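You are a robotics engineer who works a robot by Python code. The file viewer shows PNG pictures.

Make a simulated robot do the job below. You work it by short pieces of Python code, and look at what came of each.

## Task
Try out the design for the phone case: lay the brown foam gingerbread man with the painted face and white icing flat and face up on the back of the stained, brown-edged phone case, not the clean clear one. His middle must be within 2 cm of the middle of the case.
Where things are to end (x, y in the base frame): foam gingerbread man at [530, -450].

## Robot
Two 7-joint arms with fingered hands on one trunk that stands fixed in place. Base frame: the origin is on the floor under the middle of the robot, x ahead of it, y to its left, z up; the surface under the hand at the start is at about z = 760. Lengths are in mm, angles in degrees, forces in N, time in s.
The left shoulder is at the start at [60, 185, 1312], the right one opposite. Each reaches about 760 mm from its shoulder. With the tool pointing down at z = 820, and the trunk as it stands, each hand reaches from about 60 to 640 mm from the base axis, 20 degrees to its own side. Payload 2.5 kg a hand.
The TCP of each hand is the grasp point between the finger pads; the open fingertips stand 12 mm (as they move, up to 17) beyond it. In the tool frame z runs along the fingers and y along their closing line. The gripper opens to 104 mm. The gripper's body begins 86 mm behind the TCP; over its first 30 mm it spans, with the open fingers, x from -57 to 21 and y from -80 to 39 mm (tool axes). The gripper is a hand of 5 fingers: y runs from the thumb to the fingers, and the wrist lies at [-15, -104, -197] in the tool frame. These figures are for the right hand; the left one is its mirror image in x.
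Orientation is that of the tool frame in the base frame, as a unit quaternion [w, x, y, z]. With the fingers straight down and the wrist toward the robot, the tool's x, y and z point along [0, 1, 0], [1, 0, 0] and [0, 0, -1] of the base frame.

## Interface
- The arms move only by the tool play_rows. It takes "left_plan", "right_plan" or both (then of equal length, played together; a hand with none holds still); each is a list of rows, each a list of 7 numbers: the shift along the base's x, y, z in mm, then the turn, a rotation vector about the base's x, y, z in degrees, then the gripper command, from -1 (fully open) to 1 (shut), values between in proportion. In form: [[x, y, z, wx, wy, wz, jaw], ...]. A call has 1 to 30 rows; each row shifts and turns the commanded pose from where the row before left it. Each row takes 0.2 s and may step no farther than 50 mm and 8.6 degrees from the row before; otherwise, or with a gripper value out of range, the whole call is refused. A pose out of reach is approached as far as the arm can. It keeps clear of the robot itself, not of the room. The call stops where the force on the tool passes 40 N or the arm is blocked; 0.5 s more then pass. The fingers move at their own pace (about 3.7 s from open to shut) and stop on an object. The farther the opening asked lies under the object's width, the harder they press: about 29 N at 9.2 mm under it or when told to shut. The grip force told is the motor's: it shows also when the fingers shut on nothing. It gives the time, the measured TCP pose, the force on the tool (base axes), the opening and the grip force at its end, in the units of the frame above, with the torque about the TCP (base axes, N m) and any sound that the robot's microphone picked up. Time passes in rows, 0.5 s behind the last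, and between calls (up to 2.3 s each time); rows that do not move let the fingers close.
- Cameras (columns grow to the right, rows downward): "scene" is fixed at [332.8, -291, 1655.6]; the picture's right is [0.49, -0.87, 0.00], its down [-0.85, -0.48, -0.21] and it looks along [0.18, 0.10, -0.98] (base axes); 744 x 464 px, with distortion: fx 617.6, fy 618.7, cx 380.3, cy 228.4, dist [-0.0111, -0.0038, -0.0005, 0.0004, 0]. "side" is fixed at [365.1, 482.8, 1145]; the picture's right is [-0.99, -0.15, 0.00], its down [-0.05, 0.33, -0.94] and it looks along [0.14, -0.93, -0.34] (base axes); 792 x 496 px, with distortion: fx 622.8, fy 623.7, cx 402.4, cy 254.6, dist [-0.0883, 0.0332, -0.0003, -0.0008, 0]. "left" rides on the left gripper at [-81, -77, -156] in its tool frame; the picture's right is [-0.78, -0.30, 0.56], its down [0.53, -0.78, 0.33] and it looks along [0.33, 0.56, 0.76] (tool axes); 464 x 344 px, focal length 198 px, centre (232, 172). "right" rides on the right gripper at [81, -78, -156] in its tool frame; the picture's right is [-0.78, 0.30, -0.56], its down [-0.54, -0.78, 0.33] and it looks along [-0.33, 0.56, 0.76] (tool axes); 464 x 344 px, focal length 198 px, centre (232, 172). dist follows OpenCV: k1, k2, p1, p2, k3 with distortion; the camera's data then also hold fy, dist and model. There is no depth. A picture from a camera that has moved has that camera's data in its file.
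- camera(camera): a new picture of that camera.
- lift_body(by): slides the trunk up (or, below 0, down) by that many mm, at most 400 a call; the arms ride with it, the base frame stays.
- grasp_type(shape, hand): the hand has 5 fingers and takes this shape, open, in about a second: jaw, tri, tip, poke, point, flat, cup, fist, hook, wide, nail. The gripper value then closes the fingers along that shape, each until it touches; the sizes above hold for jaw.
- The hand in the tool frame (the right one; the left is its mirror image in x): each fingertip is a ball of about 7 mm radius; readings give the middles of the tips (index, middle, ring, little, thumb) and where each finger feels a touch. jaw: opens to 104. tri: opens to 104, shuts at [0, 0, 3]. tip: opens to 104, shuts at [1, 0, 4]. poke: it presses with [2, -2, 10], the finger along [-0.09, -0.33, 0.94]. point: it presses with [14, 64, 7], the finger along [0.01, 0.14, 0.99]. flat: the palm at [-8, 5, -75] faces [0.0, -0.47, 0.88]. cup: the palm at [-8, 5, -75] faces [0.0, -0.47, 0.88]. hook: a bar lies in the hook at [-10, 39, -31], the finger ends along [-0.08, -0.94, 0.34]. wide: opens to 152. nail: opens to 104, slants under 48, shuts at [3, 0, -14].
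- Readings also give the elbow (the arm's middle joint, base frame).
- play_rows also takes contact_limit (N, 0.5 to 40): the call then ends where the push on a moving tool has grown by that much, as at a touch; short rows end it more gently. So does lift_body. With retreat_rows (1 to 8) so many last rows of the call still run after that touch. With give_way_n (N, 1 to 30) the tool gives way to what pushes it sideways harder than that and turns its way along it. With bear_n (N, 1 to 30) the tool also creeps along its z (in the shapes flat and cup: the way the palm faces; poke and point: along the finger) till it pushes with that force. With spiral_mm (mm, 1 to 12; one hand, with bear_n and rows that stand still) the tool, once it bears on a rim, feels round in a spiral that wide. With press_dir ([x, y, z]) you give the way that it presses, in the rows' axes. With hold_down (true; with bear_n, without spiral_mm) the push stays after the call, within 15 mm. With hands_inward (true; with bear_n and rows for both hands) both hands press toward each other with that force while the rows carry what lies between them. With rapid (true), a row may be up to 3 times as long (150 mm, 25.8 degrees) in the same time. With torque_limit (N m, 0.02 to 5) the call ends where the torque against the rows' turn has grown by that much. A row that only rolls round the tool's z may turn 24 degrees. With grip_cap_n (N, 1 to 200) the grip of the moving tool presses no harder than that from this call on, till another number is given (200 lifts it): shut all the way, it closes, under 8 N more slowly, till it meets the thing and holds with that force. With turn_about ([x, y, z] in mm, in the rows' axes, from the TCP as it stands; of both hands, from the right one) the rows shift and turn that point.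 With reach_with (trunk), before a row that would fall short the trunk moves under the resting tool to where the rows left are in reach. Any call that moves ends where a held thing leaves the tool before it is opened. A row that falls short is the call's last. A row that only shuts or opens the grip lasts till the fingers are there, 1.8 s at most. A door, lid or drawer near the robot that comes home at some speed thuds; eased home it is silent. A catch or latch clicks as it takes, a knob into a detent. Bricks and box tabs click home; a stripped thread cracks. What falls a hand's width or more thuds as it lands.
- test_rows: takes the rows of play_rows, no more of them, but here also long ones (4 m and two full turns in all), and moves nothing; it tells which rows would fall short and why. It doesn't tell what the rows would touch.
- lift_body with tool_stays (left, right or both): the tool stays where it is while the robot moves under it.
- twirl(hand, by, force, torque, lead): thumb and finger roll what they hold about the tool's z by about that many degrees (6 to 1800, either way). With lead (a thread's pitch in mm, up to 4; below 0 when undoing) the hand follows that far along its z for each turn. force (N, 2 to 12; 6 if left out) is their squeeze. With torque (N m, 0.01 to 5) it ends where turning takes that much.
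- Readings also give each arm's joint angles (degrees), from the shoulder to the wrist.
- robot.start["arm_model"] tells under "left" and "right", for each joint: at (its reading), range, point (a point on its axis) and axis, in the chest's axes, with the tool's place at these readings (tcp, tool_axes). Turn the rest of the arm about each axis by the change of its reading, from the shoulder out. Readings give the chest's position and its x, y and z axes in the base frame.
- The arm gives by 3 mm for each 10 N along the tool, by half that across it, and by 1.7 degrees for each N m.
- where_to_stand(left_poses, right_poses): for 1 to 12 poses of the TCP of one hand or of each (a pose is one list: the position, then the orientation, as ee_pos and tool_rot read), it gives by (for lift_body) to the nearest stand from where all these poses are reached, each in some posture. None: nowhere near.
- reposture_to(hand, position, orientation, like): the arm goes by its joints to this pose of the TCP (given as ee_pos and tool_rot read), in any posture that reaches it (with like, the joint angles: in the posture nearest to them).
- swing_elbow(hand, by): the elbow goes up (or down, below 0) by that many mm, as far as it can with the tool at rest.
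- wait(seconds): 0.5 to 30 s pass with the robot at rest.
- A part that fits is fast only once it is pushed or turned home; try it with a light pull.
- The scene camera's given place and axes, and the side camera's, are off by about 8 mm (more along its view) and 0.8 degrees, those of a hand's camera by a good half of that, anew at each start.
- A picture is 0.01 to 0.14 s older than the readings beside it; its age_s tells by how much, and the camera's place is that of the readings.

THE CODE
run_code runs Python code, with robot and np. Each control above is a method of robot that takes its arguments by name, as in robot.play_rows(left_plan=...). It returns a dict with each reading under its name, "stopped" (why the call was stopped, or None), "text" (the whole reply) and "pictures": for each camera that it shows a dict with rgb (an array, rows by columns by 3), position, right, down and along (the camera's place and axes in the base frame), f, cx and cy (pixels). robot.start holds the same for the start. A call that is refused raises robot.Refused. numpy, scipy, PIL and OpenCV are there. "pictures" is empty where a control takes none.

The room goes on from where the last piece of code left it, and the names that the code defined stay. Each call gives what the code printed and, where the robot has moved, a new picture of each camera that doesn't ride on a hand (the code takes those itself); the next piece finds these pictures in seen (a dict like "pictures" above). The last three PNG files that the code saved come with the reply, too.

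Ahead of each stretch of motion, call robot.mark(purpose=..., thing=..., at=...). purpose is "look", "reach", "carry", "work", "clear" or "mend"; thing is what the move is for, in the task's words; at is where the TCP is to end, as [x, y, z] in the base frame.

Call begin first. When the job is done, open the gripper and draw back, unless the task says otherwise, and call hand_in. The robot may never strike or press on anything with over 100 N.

Request:
begin()

```text
The code runs in /workdir/runs/start0.
clock: 0.0
left_ee_pos: [321.5, -44.7, 942.6]
left_tool_rot: [0.0, 0.707, 0.707, 0.0]
left_force: [0.2, 0.2, 0.6]
left_ft_torque: [0.02, 0.02, -0.01]
left_opening: 103.3
left_grip_force: 0.1
left_shape: jaw
left_fingertips: [[-6.2, 57.9, 3.5], [11.2, 58.6, 3.9], [28.3, 59.4, -0.5], [42.9, 56.6, -19.6], [0.0, -59.2, 1.9]]
left_joint angles: [3.3, 1.3, -56.1, 115.3, -26.8, -93.5, 49.6]
left_elbow: [86.0, 176.4, 1043.6]
right_ee_pos: [364.1, -380.5, 959.3]
right_tool_rot: [0.0, 0.707, 0.707, 0.0]
right_force: [-0.5, 0.3, 0.1]
right_ft_torque: [0.01, 0.01, 0.02]
right_opening: 103.8
right_grip_force: 0.0
right_shape: jaw
right_fingertips: [[5.9, 58.1, 3.1], [-11.4, 58.3, 4.1], [-28.1, 59.5, 0.7], [-42.7, 56.8, -18.8], [0.4, -58.8, 1.9]]
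right_joint angles: [-53.9, 77.6, 25.0, 112.3, 50.1, -32.3, 32.4]
right_elbow: [32.5, -450.1, 1267.9]
trunk travel left (down, up): [-707.0, 233.0]
chest position: [-0.3, -0.4, 1311.8]
chest axes: [[1.0, 0.0, 0.0], [0.0, 1.0, 0.0], [0.0, 0.0, 1.0]]
at 0 s; pictures: scene, side
```

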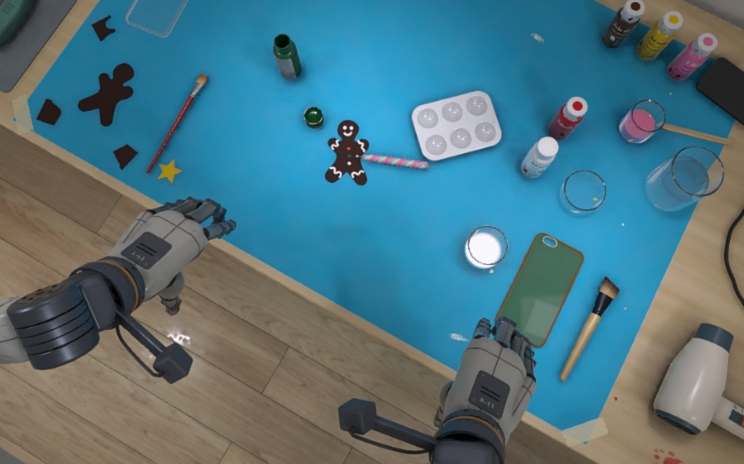

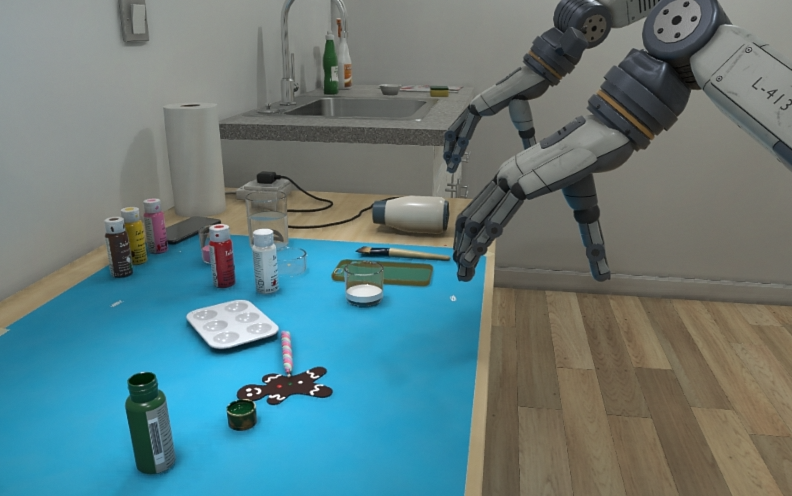

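```python
import cv2, json
from PIL import Image
S=robot.start
print(S.keys())
for k,p in S['pictures'].items():
    print(k,{a:b for a,b in p.items() if a!='rgb'})
print(S['arm_model'])
def crop(p,box,s,name):
    im=Image.fromarray(p['rgb']).crop(box)
    im=im.resize((im.width*s,im.height*s),Image.BICUBIC); im.save(name)
sc=S['pictures']['scene']; sd=S['pictures']['side']
crop(sc,(290,95,450,205),6,'a.png')
crop(sd,(210,310,360,440),6,'b.png')
crop(sc,(450,210,630,390),5,'c.png')
```

```text
dict_keys(['stopped', 'text', 'clock', 'left_ee_pos', 'left_tool_rot', 'left_force', 'left_ft_torque', 'left_opening', 'left_grip_force', 'left_shape', 'left_fingertips', 'left_joint angles', 'left_elbow', 'right_ee_pos', 'right_tool_rot', 'right_force', 'right_ft_torque', 'right_opening', 'right_grip_force', 'right_shape', 'right_fingertips', 'right_joint angles', 'right_elbow', 'trunk travel left (down, up)', 'chest position', 'chest axes', 'pictures', 'arm_model'])
scene {'position': array([ 332.8, -291. , 1655.6]), 'right': array([ 0.4861, -0.8739,  0.    ]), 'down': array([-0.8549, -0.4756, -0.2075]), 'along': array([ 0.1814,  0.1009, -0.9782]), 'f': 617.6, 'cx': 380.3, 'cy': 228.4, 'fy': 618.7, 'dist': array([-0.0111, -0.0038, -0.0005,  0.0004,  0.    ]), 'model': 'radial', 'age_s': 0.107}
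right {'position': array([ 286.4, -299.8, 1114.8]), 'right': array([ 0.2973, -0.7753,  0.5572]), 'down': array([-0.7761, -0.5363, -0.3321]), 'along': array([ 0.5563, -0.3338, -0.761 ]), 'f': 198.4, 'cx': 232.0, 'cy': 172.0, 'age_s': 0.102}
left {'position': array([ 245.1, -125.2, 1097.5]), 'right': array([-0.2957, -0.7766, -0.5562]), 'down': array([-0.7772,  0.5341, -0.3327]), 'along': array([ 0.5555,  0.3339, -0.7616]), 'f': 198.4, 'cx': 232.0, 'cy': 172.0, 'age_s': 0.091}
side {'position': array([ 365.1,  482.8, 1145. ]), 'right': array([-0.9883, -0.1522,  0.    ]), 'down': array([-0.0513,  0.333 , -0.9415]), 'along': array([ 0.1433, -0.9306, -0.3369]), 'f': 622.8, 'cx': 402.4, 'cy': 254.6, 'fy': 623.7, 'dist': array([-0.0883,  0.0332, -0.0003, -0.0008,  0.    ]), 'model': 'radial', 'age_s': 0.116}
{'left': {'at': [3.28, 1.32, -56.1, 115.32, -26.8, -93.53, 49.58], 'range': [[-66.0, 170.0], [-23.0, 147.0], [-147.0, 147.0], [2.0, 144.0], [-164.0, 164.0], [-115.0, 115.0], [-172.0, 172.0]], 'point': [[60.0, 126.2, 0.0], [60.0, 185.0, 0.0], [64.6, 186.9, -80.8], [86.6, 174.6, -269.2], [132.4, 104.7, -250.7], [217.2, -29.6, -173.1], [250.3, -29.6, -217.1]], 'axis': [[0.0, -1.0, 0.0], [0.9984, 0.0, 0.0573], [-0.0573, -0.023, 0.9981], [-0.8279, -0.5577, -0.0604], [-0.4799, 0.7599, -0.4385], [-0.608, -0.6484, -0.4582], [-0.6017, -0.0001, 0.7987]], 'slides': [False, False, False, False, False, False, False], 'tcp': [321.6, -44.6, -370.4], 'tool_axes': [[-0.0001, 1.0, 0.0], [1.0, 0.0001, -0.0001], [-0.0001, 0.0, -1.0]]}, 'right': {'at': [-53.86, 77.62, 25.02, 112.26, 50.09, -32.28, 32.36], 'range': [[-66.0, 170.0], [-23.0, 147.0], [-147.0, 147.0], [2.0, 144.0], [-164.0, 164.0], [-115.0, 115.0], [-172.0, 172.0]], 'point': [[60.0, -126.2, 0.0], [60.0, -185.0, 0.0], [46.0, -264.1, -10.2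], [30.6, -450.5, -43.9], [106.3, -445.5, -83.5], [259.9, -394.9, -154.9], [293.0, -395.0, -198.8]], 'axis': [[0.0, -1.0, 0.0], [-0.5898, 0.0, 0.8075], [-0.1731, -0.9767, -0.1265], [0.4652, -0.1943, 0.8636], [0.869, 0.286, -0.4038], [0.4278, -0.8444, 0.3225], [0.6019, -0.0001, -0.7986]], 'slides': [False, False, False, False, False, False, False], 'tcp': [364.4, -380.0, -352.2], 'tool_axes': [[-0.0005, 1.0, -0.0005], [1.0, 0.0005, 0.0001], [0.0001, -0.0005, -1.0]]}}
at 0 s; pictures: a.png, b.png, c.png
```

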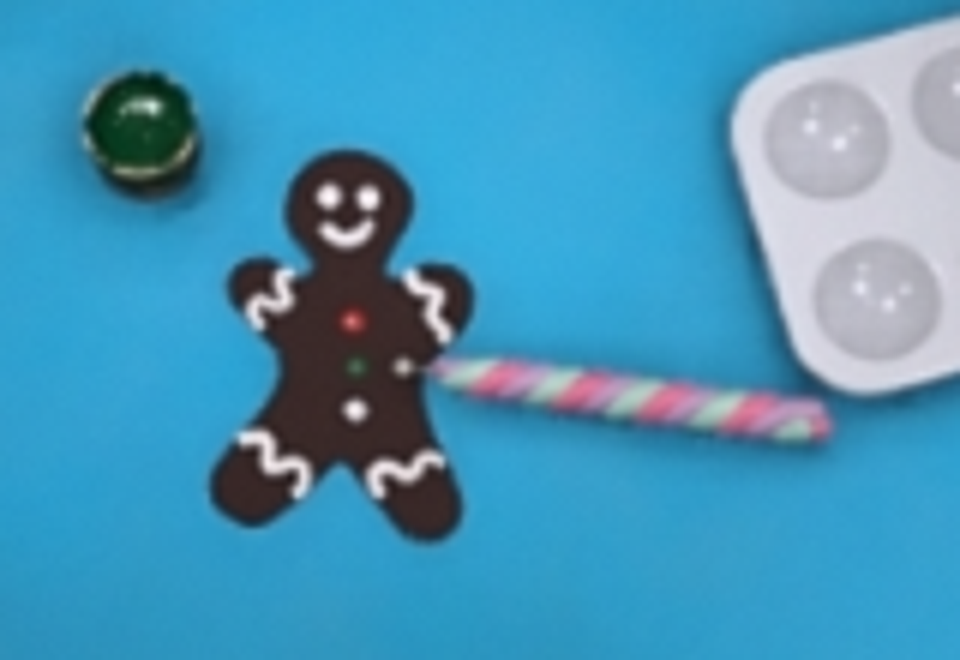

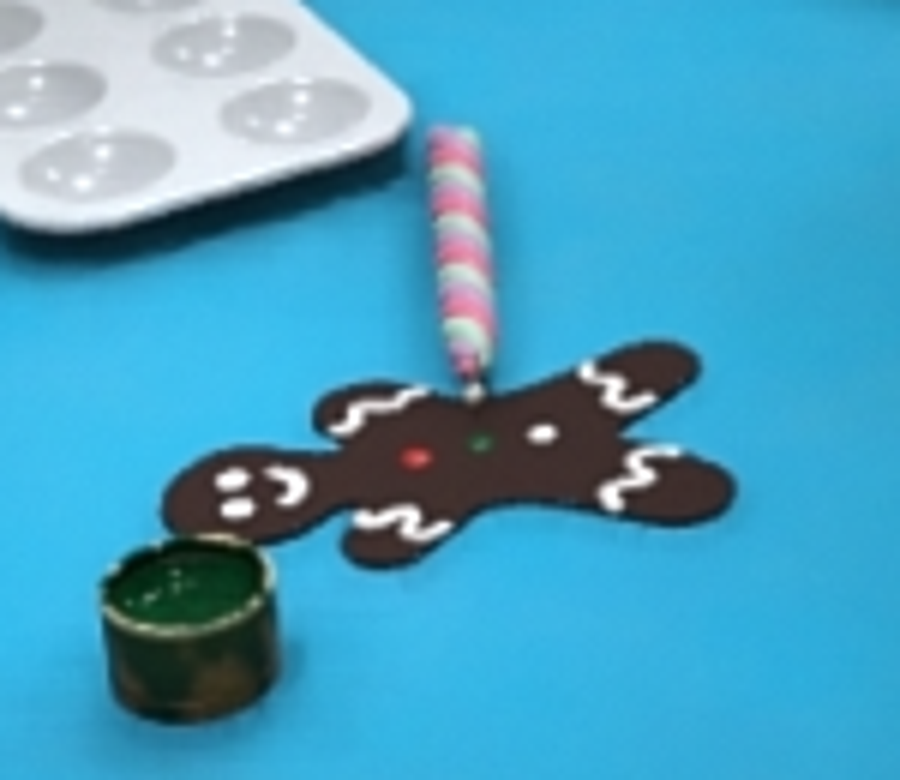

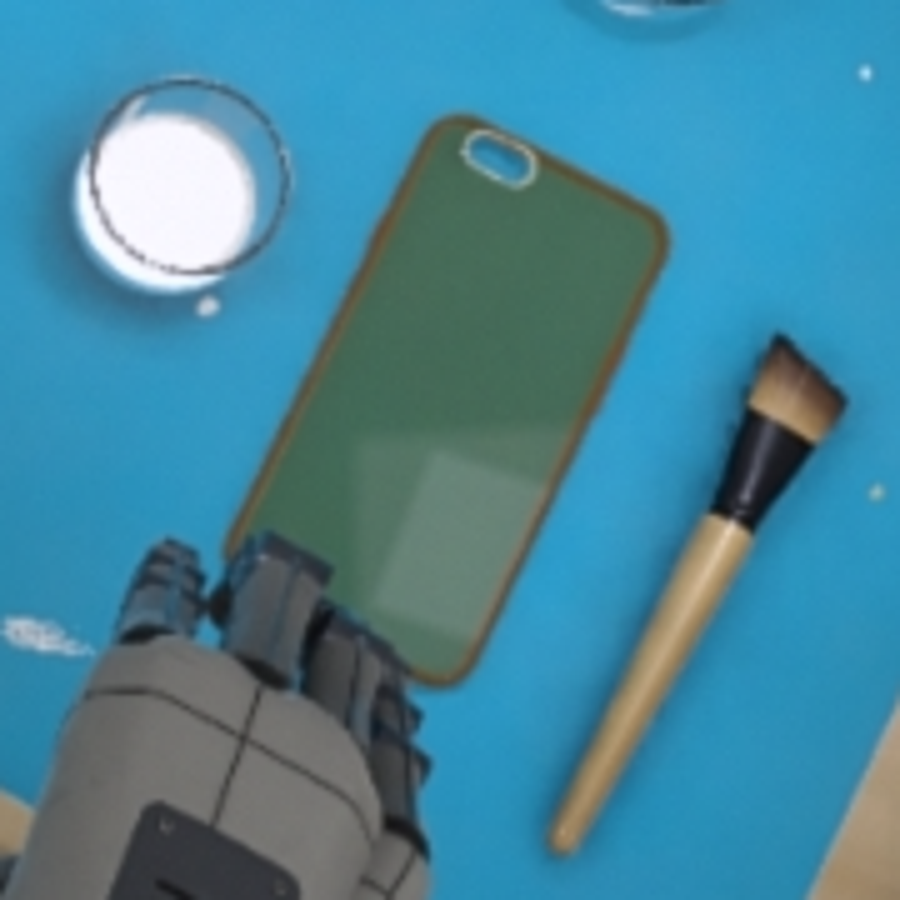

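```python
def ray(p,u,v):
    K=np.array([[p['f'],0,p['cx']],[0,p.get('fy',p['f']),p['cy']],[0,0,1]])
    d=np.array(p.get('dist',np.zeros(5)),float)
    xy=cv2.undistortPoints(np.array([[[u,v]]],float),K,d)[0,0]
    r=xy[0]*np.array(p['right'])+xy[1]*np.array(p['down'])+np.array(p['along'])
    return np.array(p['position'],float), r/np.linalg.norm(r)
def onz(p,u,v,z):
    o,r=ray(p,u,v); return o+r*(z-o[2])/r[2]
def proj(p,X):
    X=np.atleast_2d(np.array(X,float))-p['position']
    c=np.stack([X@p['right'],X@p['down'],X@p['along']],1)
    K=np.array([[p['f'],0,p['cx']],[0,p.get('fy',p['f']),p['cy']],[0,0,1]])
    d=np.array(p.get('dist',np.zeros(5)),float)
    return cv2.projectPoints(c,np.zeros(3),np.zeros(3),K,d)[0][:,0]
def tri(obs):
    A=np.zeros((3,3));b=np.zeros(3);rs=[]
    for p,u,v in obs:
        o,r=ray(p,u,v);M=np.eye(3)-np.outer(r,r);A+=M;b+=M@o;rs.append((o,M))
    X=np.linalg.solve(A,b)
    return X,[round(float(np.linalg.norm(M@(X-o))),1) for o,M in rs]
np.set_printoptions(precision=1,suppress=True)
A=lambda x,y:(290+x/6-0.5,95+y/6-0.5)
B=lambda x,y:(210+x/6-0.5,310+y/6-0.5)
C=lambda x,y:(450+x/5-0.5,210+y/5-0.5)
pts={'red':((352,321),(416,458)),'green':((357,367),(482,442)),'white':((355,410),(542,433)),'eyeL':((329,196),(237,508)),'eyeR':((368,198),(232,478)),'ball':((403,367),(475,392)),'toolend':((830,420),(453,135))}
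for k,(a,b) in pts.items():
    print(k,tri([(sc,*A(*a)),(sd,*B(*b))]),onz(sc,*A(*a),762),onz(sd,*B(*b),762))
for k,a in {'headtop':(348,150),'headL':(286,207),'headR':(413,207),'neckL':(312,268),'neckR':(386,268),'armL':(228,285),'armR':(474,292),'waistL':(280,365),'waistR':(424,385),'footL':(230,520),'footR':(445,540),'crotch':(340,462),'cap':(148,145)}.items():
    print(k,onz(sc,*A(*a),762))
for c in [(440,100),(685,215),(455,705),(215,570)]:
    print(onz(sc,*C(*c),768))
for k in ['left','right']:
    p=S['pictures'][k]; crop(p,(0,0,464,344),2,k+'.png')
crop(sd,(320,230,470,320),6,'c.png')
```

```text
red (array([588.4, -95.5, 769.8]), [6.6, 6.6]) [583.8 -95.4 762. ] [ 600.6 -109.5  762. ]
green (array([ 578.1, -102.8,  770. ]), [6.3, 6.3]) [ 573.8 -102.6  762. ] [ 589.9 -117.2  762. ]
white (array([ 568. , -108. ,  769.9]), [6.3, 6.3]) [ 563.7 -107.8  762. ] [ 579.4 -122.3  762. ]
eyeL (array([614.8, -73.6, 769.6]), [7.0, 7.0]) [610.1 -73.7 762. ] [628.1 -86.9 762. ]
eyeR (array([619.2, -82.5, 770. ]), [7.1, 7.1]) [614.4 -82.6 762. ] [633.  -96.8 762. ]
ball (array([ 582.7, -113.7,  774. ]), [6.4, 6.4]) [ 579.5 -112.7  762. ] [ 597.2 -135.1  762. ]
toolend (array([ 621.3, -213.6,  776. ]), [6.0, 6.0]) [ 619.6 -213.7  762. ] [ 638.2 -242.6  762. ]
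headtop [623.2 -71.7 762. ]
headL [602.2 -65.6 762. ]
headR [617.9 -93.9 762. ]
neckL [591.2 -79.5 762. ]
neckR [600.3 -96.  762. ]
armL [576.8 -63.1 762. ]
armR [ 605.6 -118.7  762. ]
waistL [564.8 -85.3 762. ]
waistR [ 577.9 -119.7  762. ]
footL [523.5 -94.6 762. ]
footR [ 545.2 -144.3  762. ]
crotch [ 550.  -111.2  762. ]
cap [599.5 -26.3 762. ]
[ 608.2 -402.1  768. ]
[ 612.2 -479.7  768. ]
[ 453.6 -482.6  768. ]
[ 454.3 -406.2  768. ]
at 0 s; pictures: left.png, right.png, c.png
```

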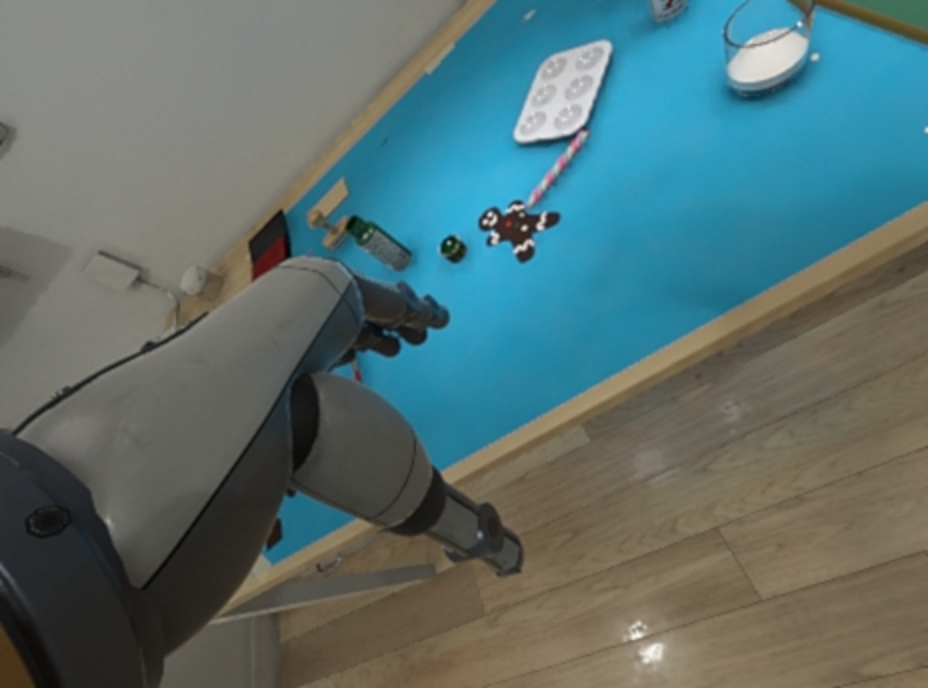

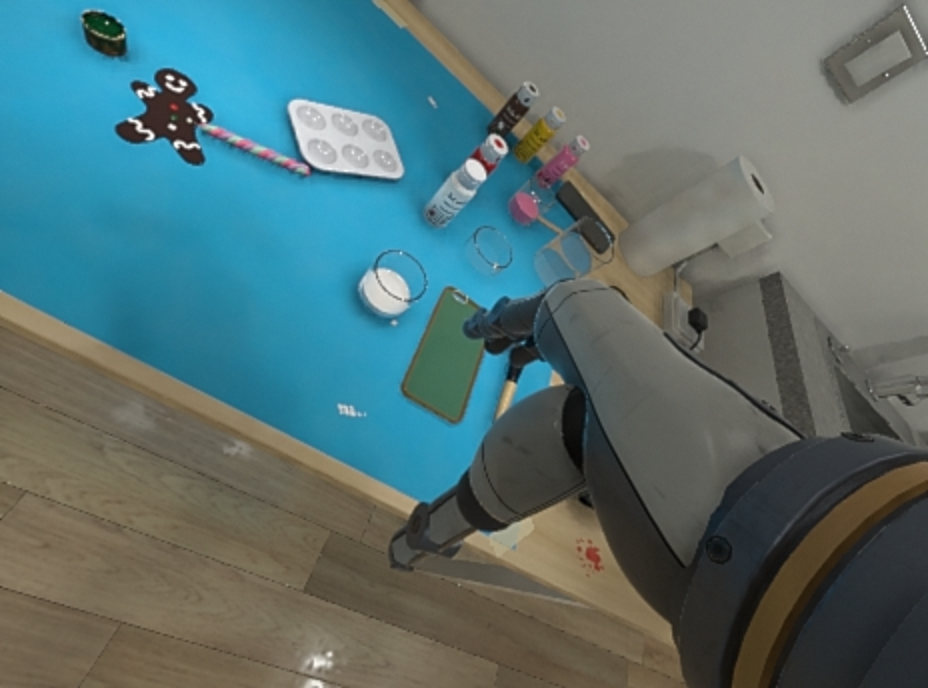

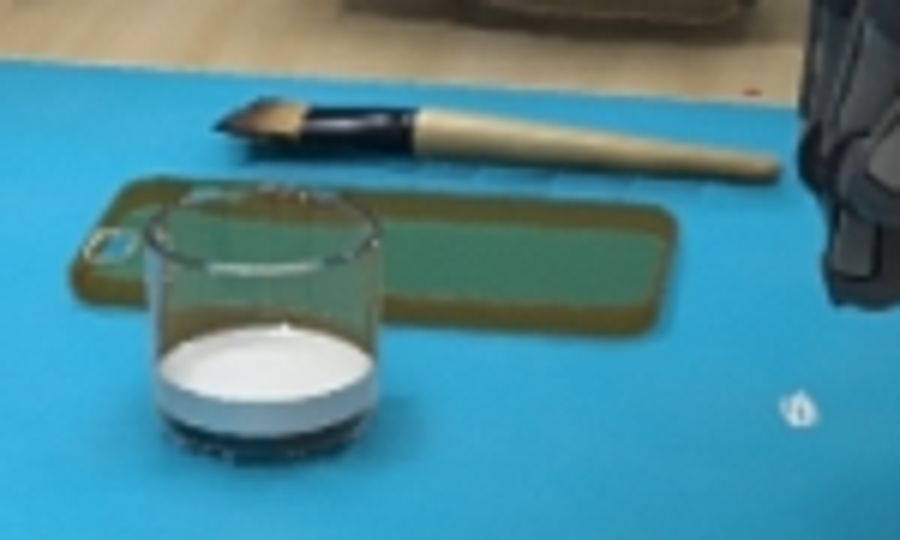

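```python
def cam(name,n=4):
    ims=[]
    for i in range(n):
        r=robot.camera(camera=name); p=r['pictures'][name]; ims.append(p['rgb'].astype(float))
    p=dict(p); p['rgb']=np.clip(np.mean(ims,0),0,255).astype(np.uint8); 
    return p
L0=cam('left');R0=cam('right')
crop(L0,(205,55,305,140),10,'a.png')
crop(R0,(35,0,165,95),8,'b.png')
crop(R0,(160,115,270,225),8,'c.png')
print({a:b for a,b in L0.items() if a!='rgb'})
print(robot.camera(camera='scene')['text'])
```

```text
{'position': array([ 245.1, -125.2, 1097.5]), 'right': array([-0.3, -0.8, -0.6]), 'down': array([-0.8,  0.5, -0.3]), 'along': array([ 0.6,  0.3, -0.8]), 'f': 198.4, 'cx': 232.0, 'cy': 172.0, 'age_s': 0.091}
taken
at 0 s; pictures: a.png, b.png, c.png
```

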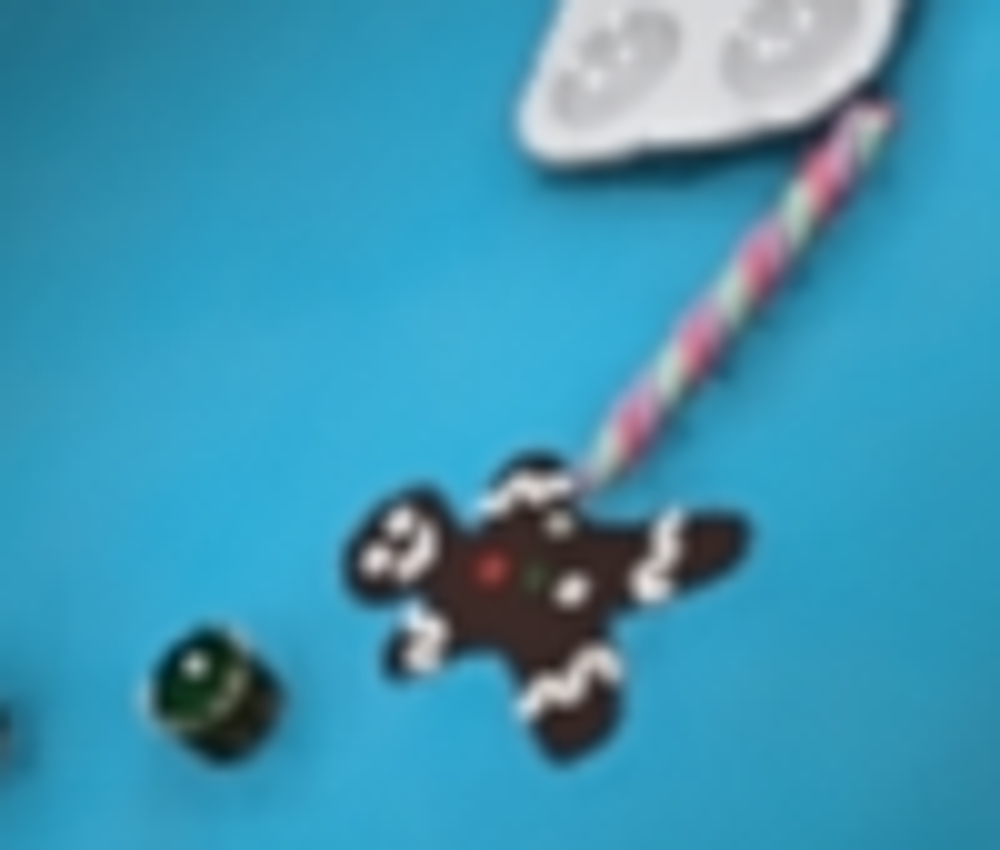

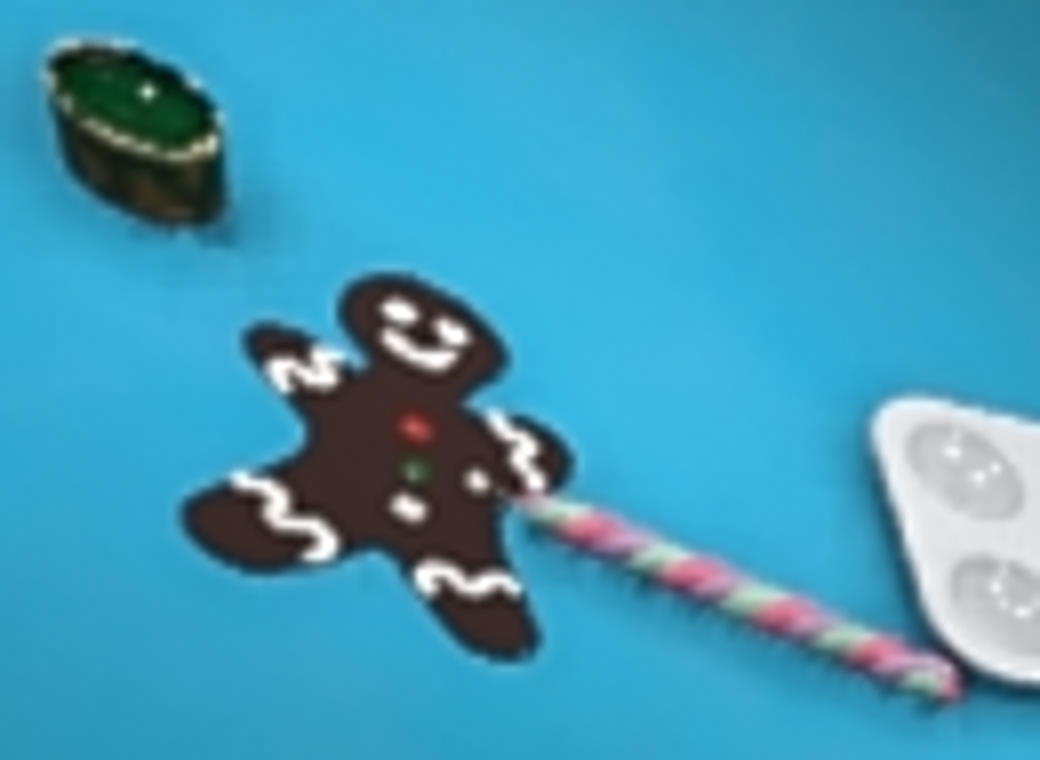

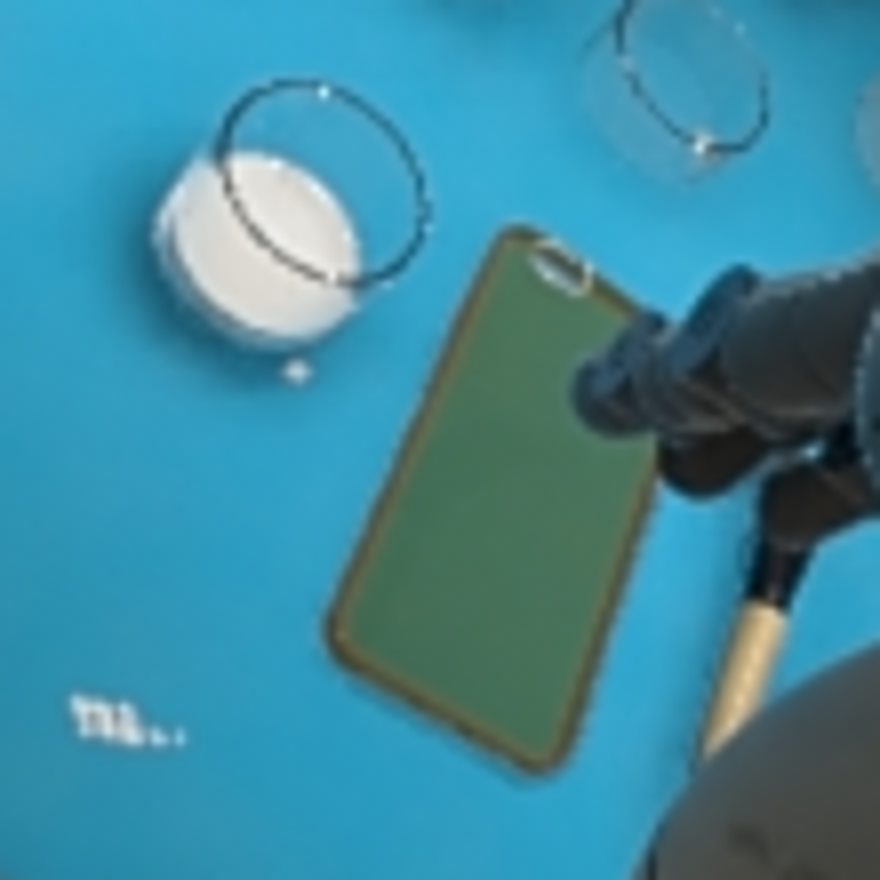

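```python
from scipy.optimize import least_squares
from scipy.spatial.transform import Rotation as Rot
La=lambda x,y:(205+x/10-0.5,55+y/10-0.5)
Rb=lambda x,y:(35+x/8-0.5,0+y/8-0.5)
Rc=lambda x,y:(160+x/8-0.5,115+y/8-0.5)
def cen(p,u,v,r):
    im=p['rgb'].astype(float)[:,:,0]
    u0,v0=int(round(u)),int(round(v))
    w=im[max(v0-r,0):v0+r+1,u0-r:u0+r+1]; w=np.clip(w-np.median(w)-15,0,None)
    yy,xx=np.mgrid[max(v0-r,0):v0+r+1,u0-r:u0+r+1]
    return (float((w*xx).sum()/w.sum()),float((w*yy).sum()/w.sum()))
cams={'sc':sc,'sd':sd,'L':L0,'R':R0}
obs={}
for k,(a,b) in pts.items(): obs[k]={'sc':A(*a),'sd':B(*b)}
for k,a,b in [('red',(491,568),(415,428)),('green',(535,577),(415,470)),('white',(571,591),(408,508)),('eyeL',(376,560),(399,311)),('eyeR',(402,521),(451,332)),('ball',(559,523),(478,481)),('toolend',(872,112),(952,683))]:
    obs[k]['L']=La(*a);obs[k]['R']=Rb(*b)
obs['drop']={'sc':C(207,306),'R':Rc(296,371),'L':cen(L0,407,28,2)}
obs['smear1']={'sc':cen(sc,458,337,9),'R':cen(R0,174,204,9),'sd':cen(sd,453,298,6)}
obs['smear2']={'sc':cen(sc,537,37,9),'R':cen(R0,216,50,5),'sd':cen(sd,116,303,8),'L':cen(L0,264,7,5)}
obs['redtop']={'sc':(577,104.5),'sd':(219,226.5),'R':(248.5,71.3)}
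obs['camhole']={'sc':C(500,158),'sd':(320+111/6-.5,230+245/6-.5),'R':Rc(562,269)}
flat=['drop','smear1','smear2']; onman=['red','green','white','eyeL','eyeR']
def adj(p,d):
    q=dict(p);R=Rot.from_rotvec(np.radians(d[3:6])).as_matrix()
    q['position']=np.array(p['position'])+d[:3]
    for a in ['right','down','along']: q[a]=R@np.array(p[a])
    return q
names=list(obs);cn=list(cams)
def run_ba(off):
    def res(x):
        D=x[:6*len(cn)].reshape(-1,6);P=x[6*len(cn):-1].reshape(-1,3);z=x[-1];r=[]
        cc={c:adj(cams[c],D[i]) for i,c in enumerate(cn)}
        for i,c in enumerate(cn):
            s=1 if c in('sc','sd') else .55
            r+=list(D[i,:3]/(5*s))+list(D[i,3:]/(.5*s))
        for j,n in enumerate(names):
            for c,uv in obs[n].items():
                r+=list((proj(cc[c],P[j])[0]-np.array(uv)-off)/(1. if n in('toolend','redtop') else .4))
            if n in flat: r.append((P[j,2]-z)/.5)
            if n in onman: r.append((P[j,2]-z-3)/1.5)
        return np.array(r)
    x0=np.r_[np.zeros(6*len(cn)),np.concatenate([tri([(cams[c],*uv) for c,uv in obs[n].items()])[0] for n in names]),760]
    s=least_squares(res,x0);x=s.x
    print('off',off,'cost',s.cost,'z',x[-1]);print(x[:24].reshape(-1,6).round(2))
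    for j,n in enumerate(names): print(n,x[24+3*j:27+3*j])
    return x
x1=run_ba(0);x2=run_ba(.5)
```

```text
off 0 cost 16.551044462131582 z 761.7888541694139
[[-2.7 -0.4  7.   0.4 -0.1 -0.1]
 [-1.8 -3.9 -3.5  0.5  0.6 -0.1]
 [ 1.4 -1.8 -7.4 -0.1  0.4  0. ]
 [-0.1  3.1  6.3  0.2 -0.3  0. ]]
red [585.6 -88.9 764.6]
green [575.3 -96.1 764.7]
white [ 565.2 -101.3  764.5]
eyeL [612.  -66.9 764.6]
eyeR [616.6 -76.1 764.7]
ball [ 580.  -107.   768.5]
toolend [ 619.  -207.4  768.6]
drop [ 522.3 -366.   761.9]
smear1 [ 413.5 -366.6  761.8]
smear2 [ 894.7 -260.5  761.8]
redtop [ 768.9 -358.1  855.2]
camhole [ 601.4 -420.6  771.2]
off 0.5 cost 15.365961095015738 z 761.3249323504127
[[-2.8 -0.2  7.7  0.4 -0.1 -0.1]
 [-1.9 -4.  -4.1  0.5  0.6 -0.1]
 [ 1.4 -2.1 -6.8 -0.   0.3 -0. ]
 [-0.   3.4  5.7  0.3 -0.3  0.1]]
red [585.3 -89.4 764.1]
green [575.  -96.7 764.2]
white [ 564.9 -101.9  764. ]
eyeL [611.8 -67.5 764.2]
eyeR [616.3 -76.7 764.2]
ball [ 579.7 -107.6  768. ]
toolend [ 618.7 -208.1  768.1]
drop [ 521.9 -366.8  761.4]
smear1 [ 413.1 -367.4  761.3]
smear2 [ 894.7 -261.5  761.3]
redtop [ 768.7 -359.   854.8]
camhole [ 601.  -421.6  770.7]
at 0 s; pictures: none, as the robot has not moved
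```

```python
D=x2[:24].reshape(-1,6); Dc={c:D[i] for i,c in enumerate(cn)}
def fix(p,c):
    q=adj(p,Dc[c]); q['cx']=p['cx']-.5;q['cy']=p['cy']-.5; return q
def ortho(p,x0,x1,y0,y1,z,s,name,marks=[],grid=20):
    H=int((x1-x0)*s);W=int((y1-y0)*s)
    rr,cc=np.mgrid[0:H,0:W]
    X=np.stack([x1-rr/s,y1-cc/s,np.full(rr.shape,float(z))],-1).reshape(-1,3)
    Xc=X-p['position'];zc=Xc@p['along'];a=Xc@p['right']/zc;b=Xc@p['down']/zc
    k1,k2,p1,p2,k3=p.get('dist',np.zeros(5));r2=a*a+b*b;f=1+k1*r2+k2*r2*r2
    u=(a*f+2*p1*a*b+p2*(r2+2*a*a))*p['f']+p['cx'];v=(b*f+p1*(r2+2*b*b)+2*p2*a*b)*p.get('fy',p['f'])+p['cy']
    im=cv2.remap(p['rgb'],u.reshape(H,W).astype('f4'),v.reshape(H,W).astype('f4'),cv2.INTER_CUBIC)
    raw=im.copy();ov=im.copy()
    for x in range(int(np.ceil(x0/grid))*grid,int(x1)+1,grid):
        r=int((x1-x)*s);cv2.line(ov,(0,r),(W,r),(255,255,0),1)
    for y in range(int(np.ceil(y0/grid))*grid,int(y1)+1,grid):
        c=int((y1-y)*s);cv2.line(ov,(c,0),(c,H),(255,255,0),1)
    im=cv2.addWeighted(im,.75,ov,.25,0)
    for x in range(int(np.ceil(x0/grid))*grid,int(x1)+1,grid):
        cv2.putText(im,str(x),(2,int((x1-x)*s)-2),0,.4,(255,255,0),1)
    for y in range(int(np.ceil(y0/grid))*grid,int(y1)+1,grid):
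        cv2.putText(im,str(y),(int((y1-y)*s)+2,H-4),0,.4,(255,255,0),1)
    for m in marks:
        cv2.circle(im,(int((y1-m[1])*s),int((x1-m[0])*s)),int((m[2] if len(m)>2 else 1)*s),(255,0,0),1)
    if name: Image.fromarray(im).save(name)
    return raw
SC=fix(cam('scene'),'sc')
raw=ortho(SC,490,670,-230,10,764,4,'a.png')
ortho(SC,360,800,-580,120,763,1.6,'b.png',grid=50)
ortho(SC,430,640,-540,-300,770,4,'c.png')
m=((raw[:,:,2].astype(int)-raw[:,:,0])<75).astype('u1')
m=cv2.morphologyEx(m,cv2.MORPH_OPEN,cv2.getStructuringElement(cv2.MORPH_ELLIPSE,(53,53)))
n,lab,st,ce=cv2.connectedComponentsWithStats(m)
for i in range(1,n): print(st[i],670-ce[i][1]/4,10-ce[i][0]/4)
```

```text
[  667     0   293   177 35606] 652.5581924394764 -199.5415660281975
[  265   172   333   410 68484] 576.9565263419192 -92.9749357514164
[  613   179   269   142 14385] 607.2325338894682 -177.07968369829683
[   38   201   142   135 14154] 602.741292214215 -17.182775187226227
at 0 s; pictures: a.png, b.png, c.png
```

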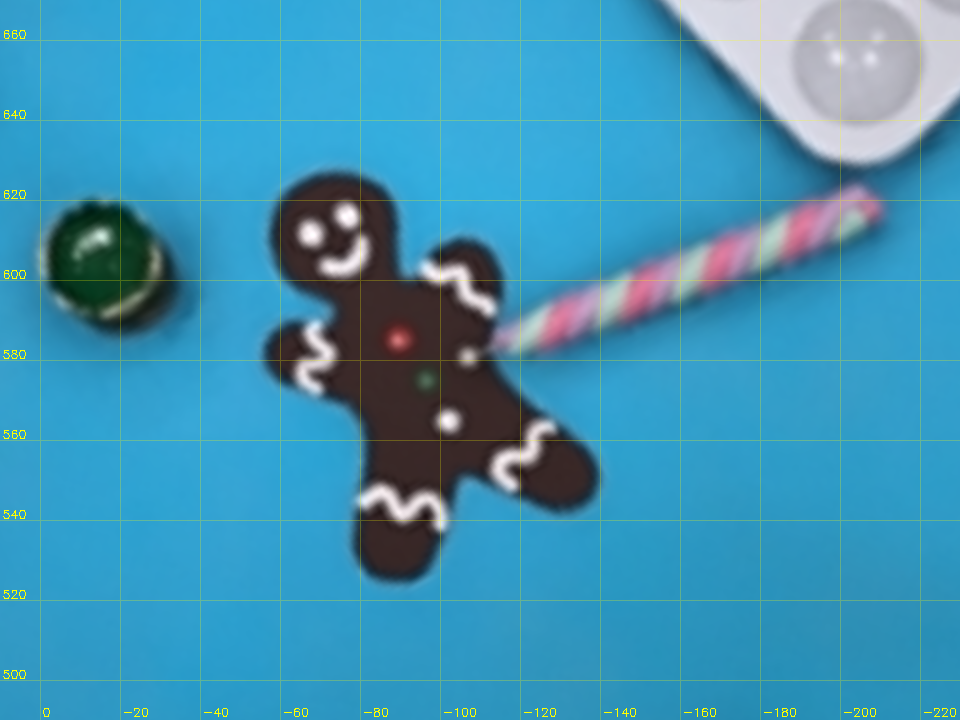

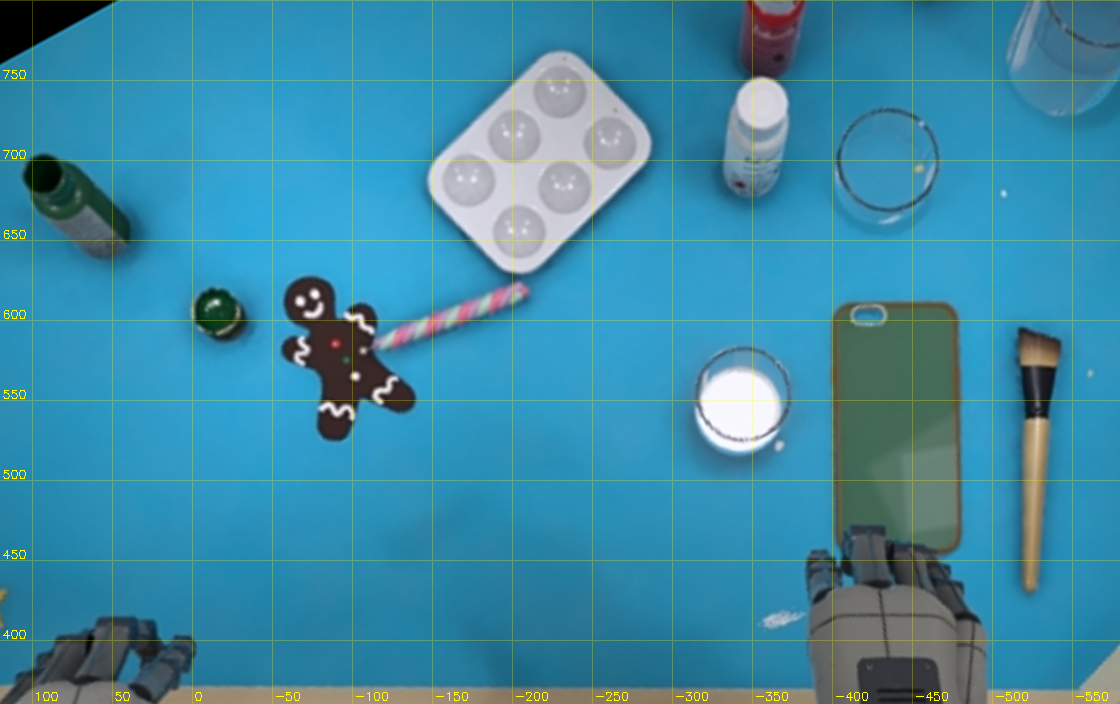

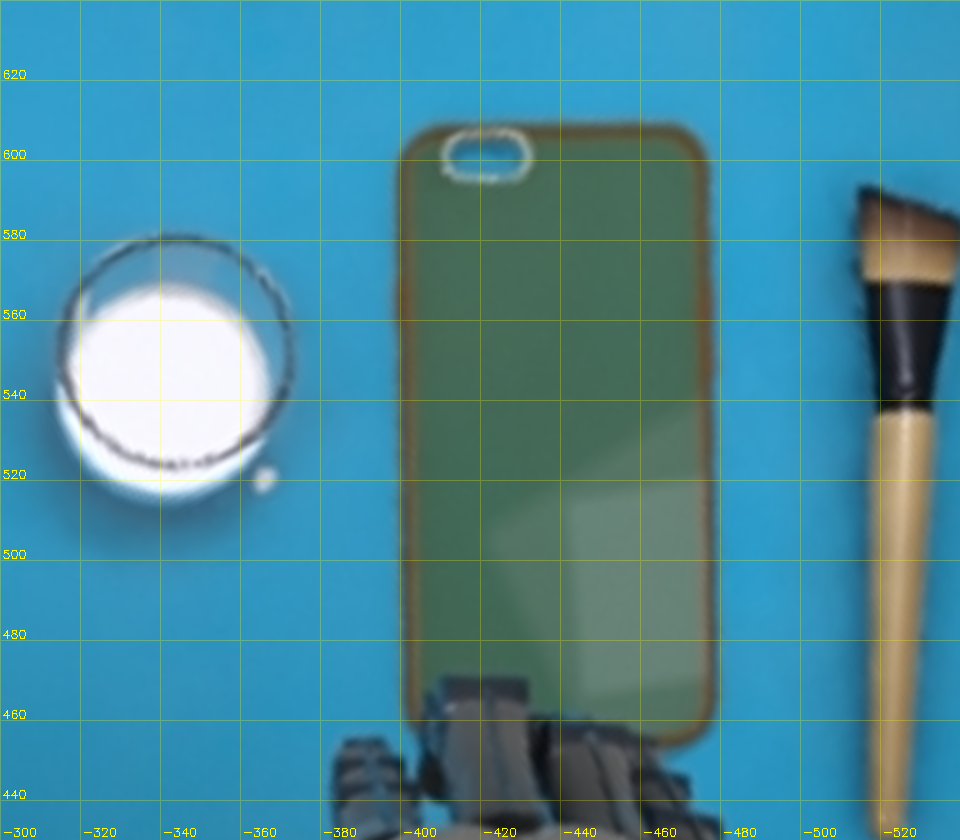

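```python
R0m=np.array([[0,1,0],[1,0,0],[0,0,-1.]]).T
def Ry(yaw): return Rot.from_euler('z',yaw,degrees=True).as_matrix()@R0m
def quat(R):
    q=Rot.from_matrix(R).as_quat(); return [float(q[3]),float(q[0]),float(q[1]),float(q[2])]
def q2R(q): return Rot.from_quat([q[1],q[2],q[3],q[0]]).as_matrix()
def pose(p,yaw): return [float(a) for a in p]+quat(Ry(yaw))
for nm,ps in {'Lleg pick':[pose([543,-91,760],74),pose([543,-91,850],74)],
 'Lleg place':[pose([502,-426,770],45),pose([502,-426,850],45)],
 'Lleg place38':[pose([502,-426,770],38),pose([502,-426,850],38)],
 'Rleg pick':[pose([555,-125,760],-31),pose([555,-125,850],-31)],
 'Rleg place':[pose([497,-460,770],-60),pose([497,-460,850],-60)],
 'waist':[pose([573,-97,760],-61),pose([531,-444,770],-90)]}.items():
    r=robot.where_to_stand(right_poses=ps); print(nm,r['text'])
SD=fix(cam('side'),'sd')
a=ortho(SD,510,640,-160,-40,764,7,'a.png',grid=10)
a=ortho(SC,510,640,-160,-40,764,7,'b.png',grid=10)
crop(SD,(255,345,340,410),12,'c.png')
```

```text
Lleg pick by: -300.0
Lleg place by: -300.0
Lleg place38 by: -300.0
Rleg pick by: -300.0
Rleg place by: -300.0
waist by: -300.0
at 0 s; pictures: scene, side, a.png, b.png, c.png
```

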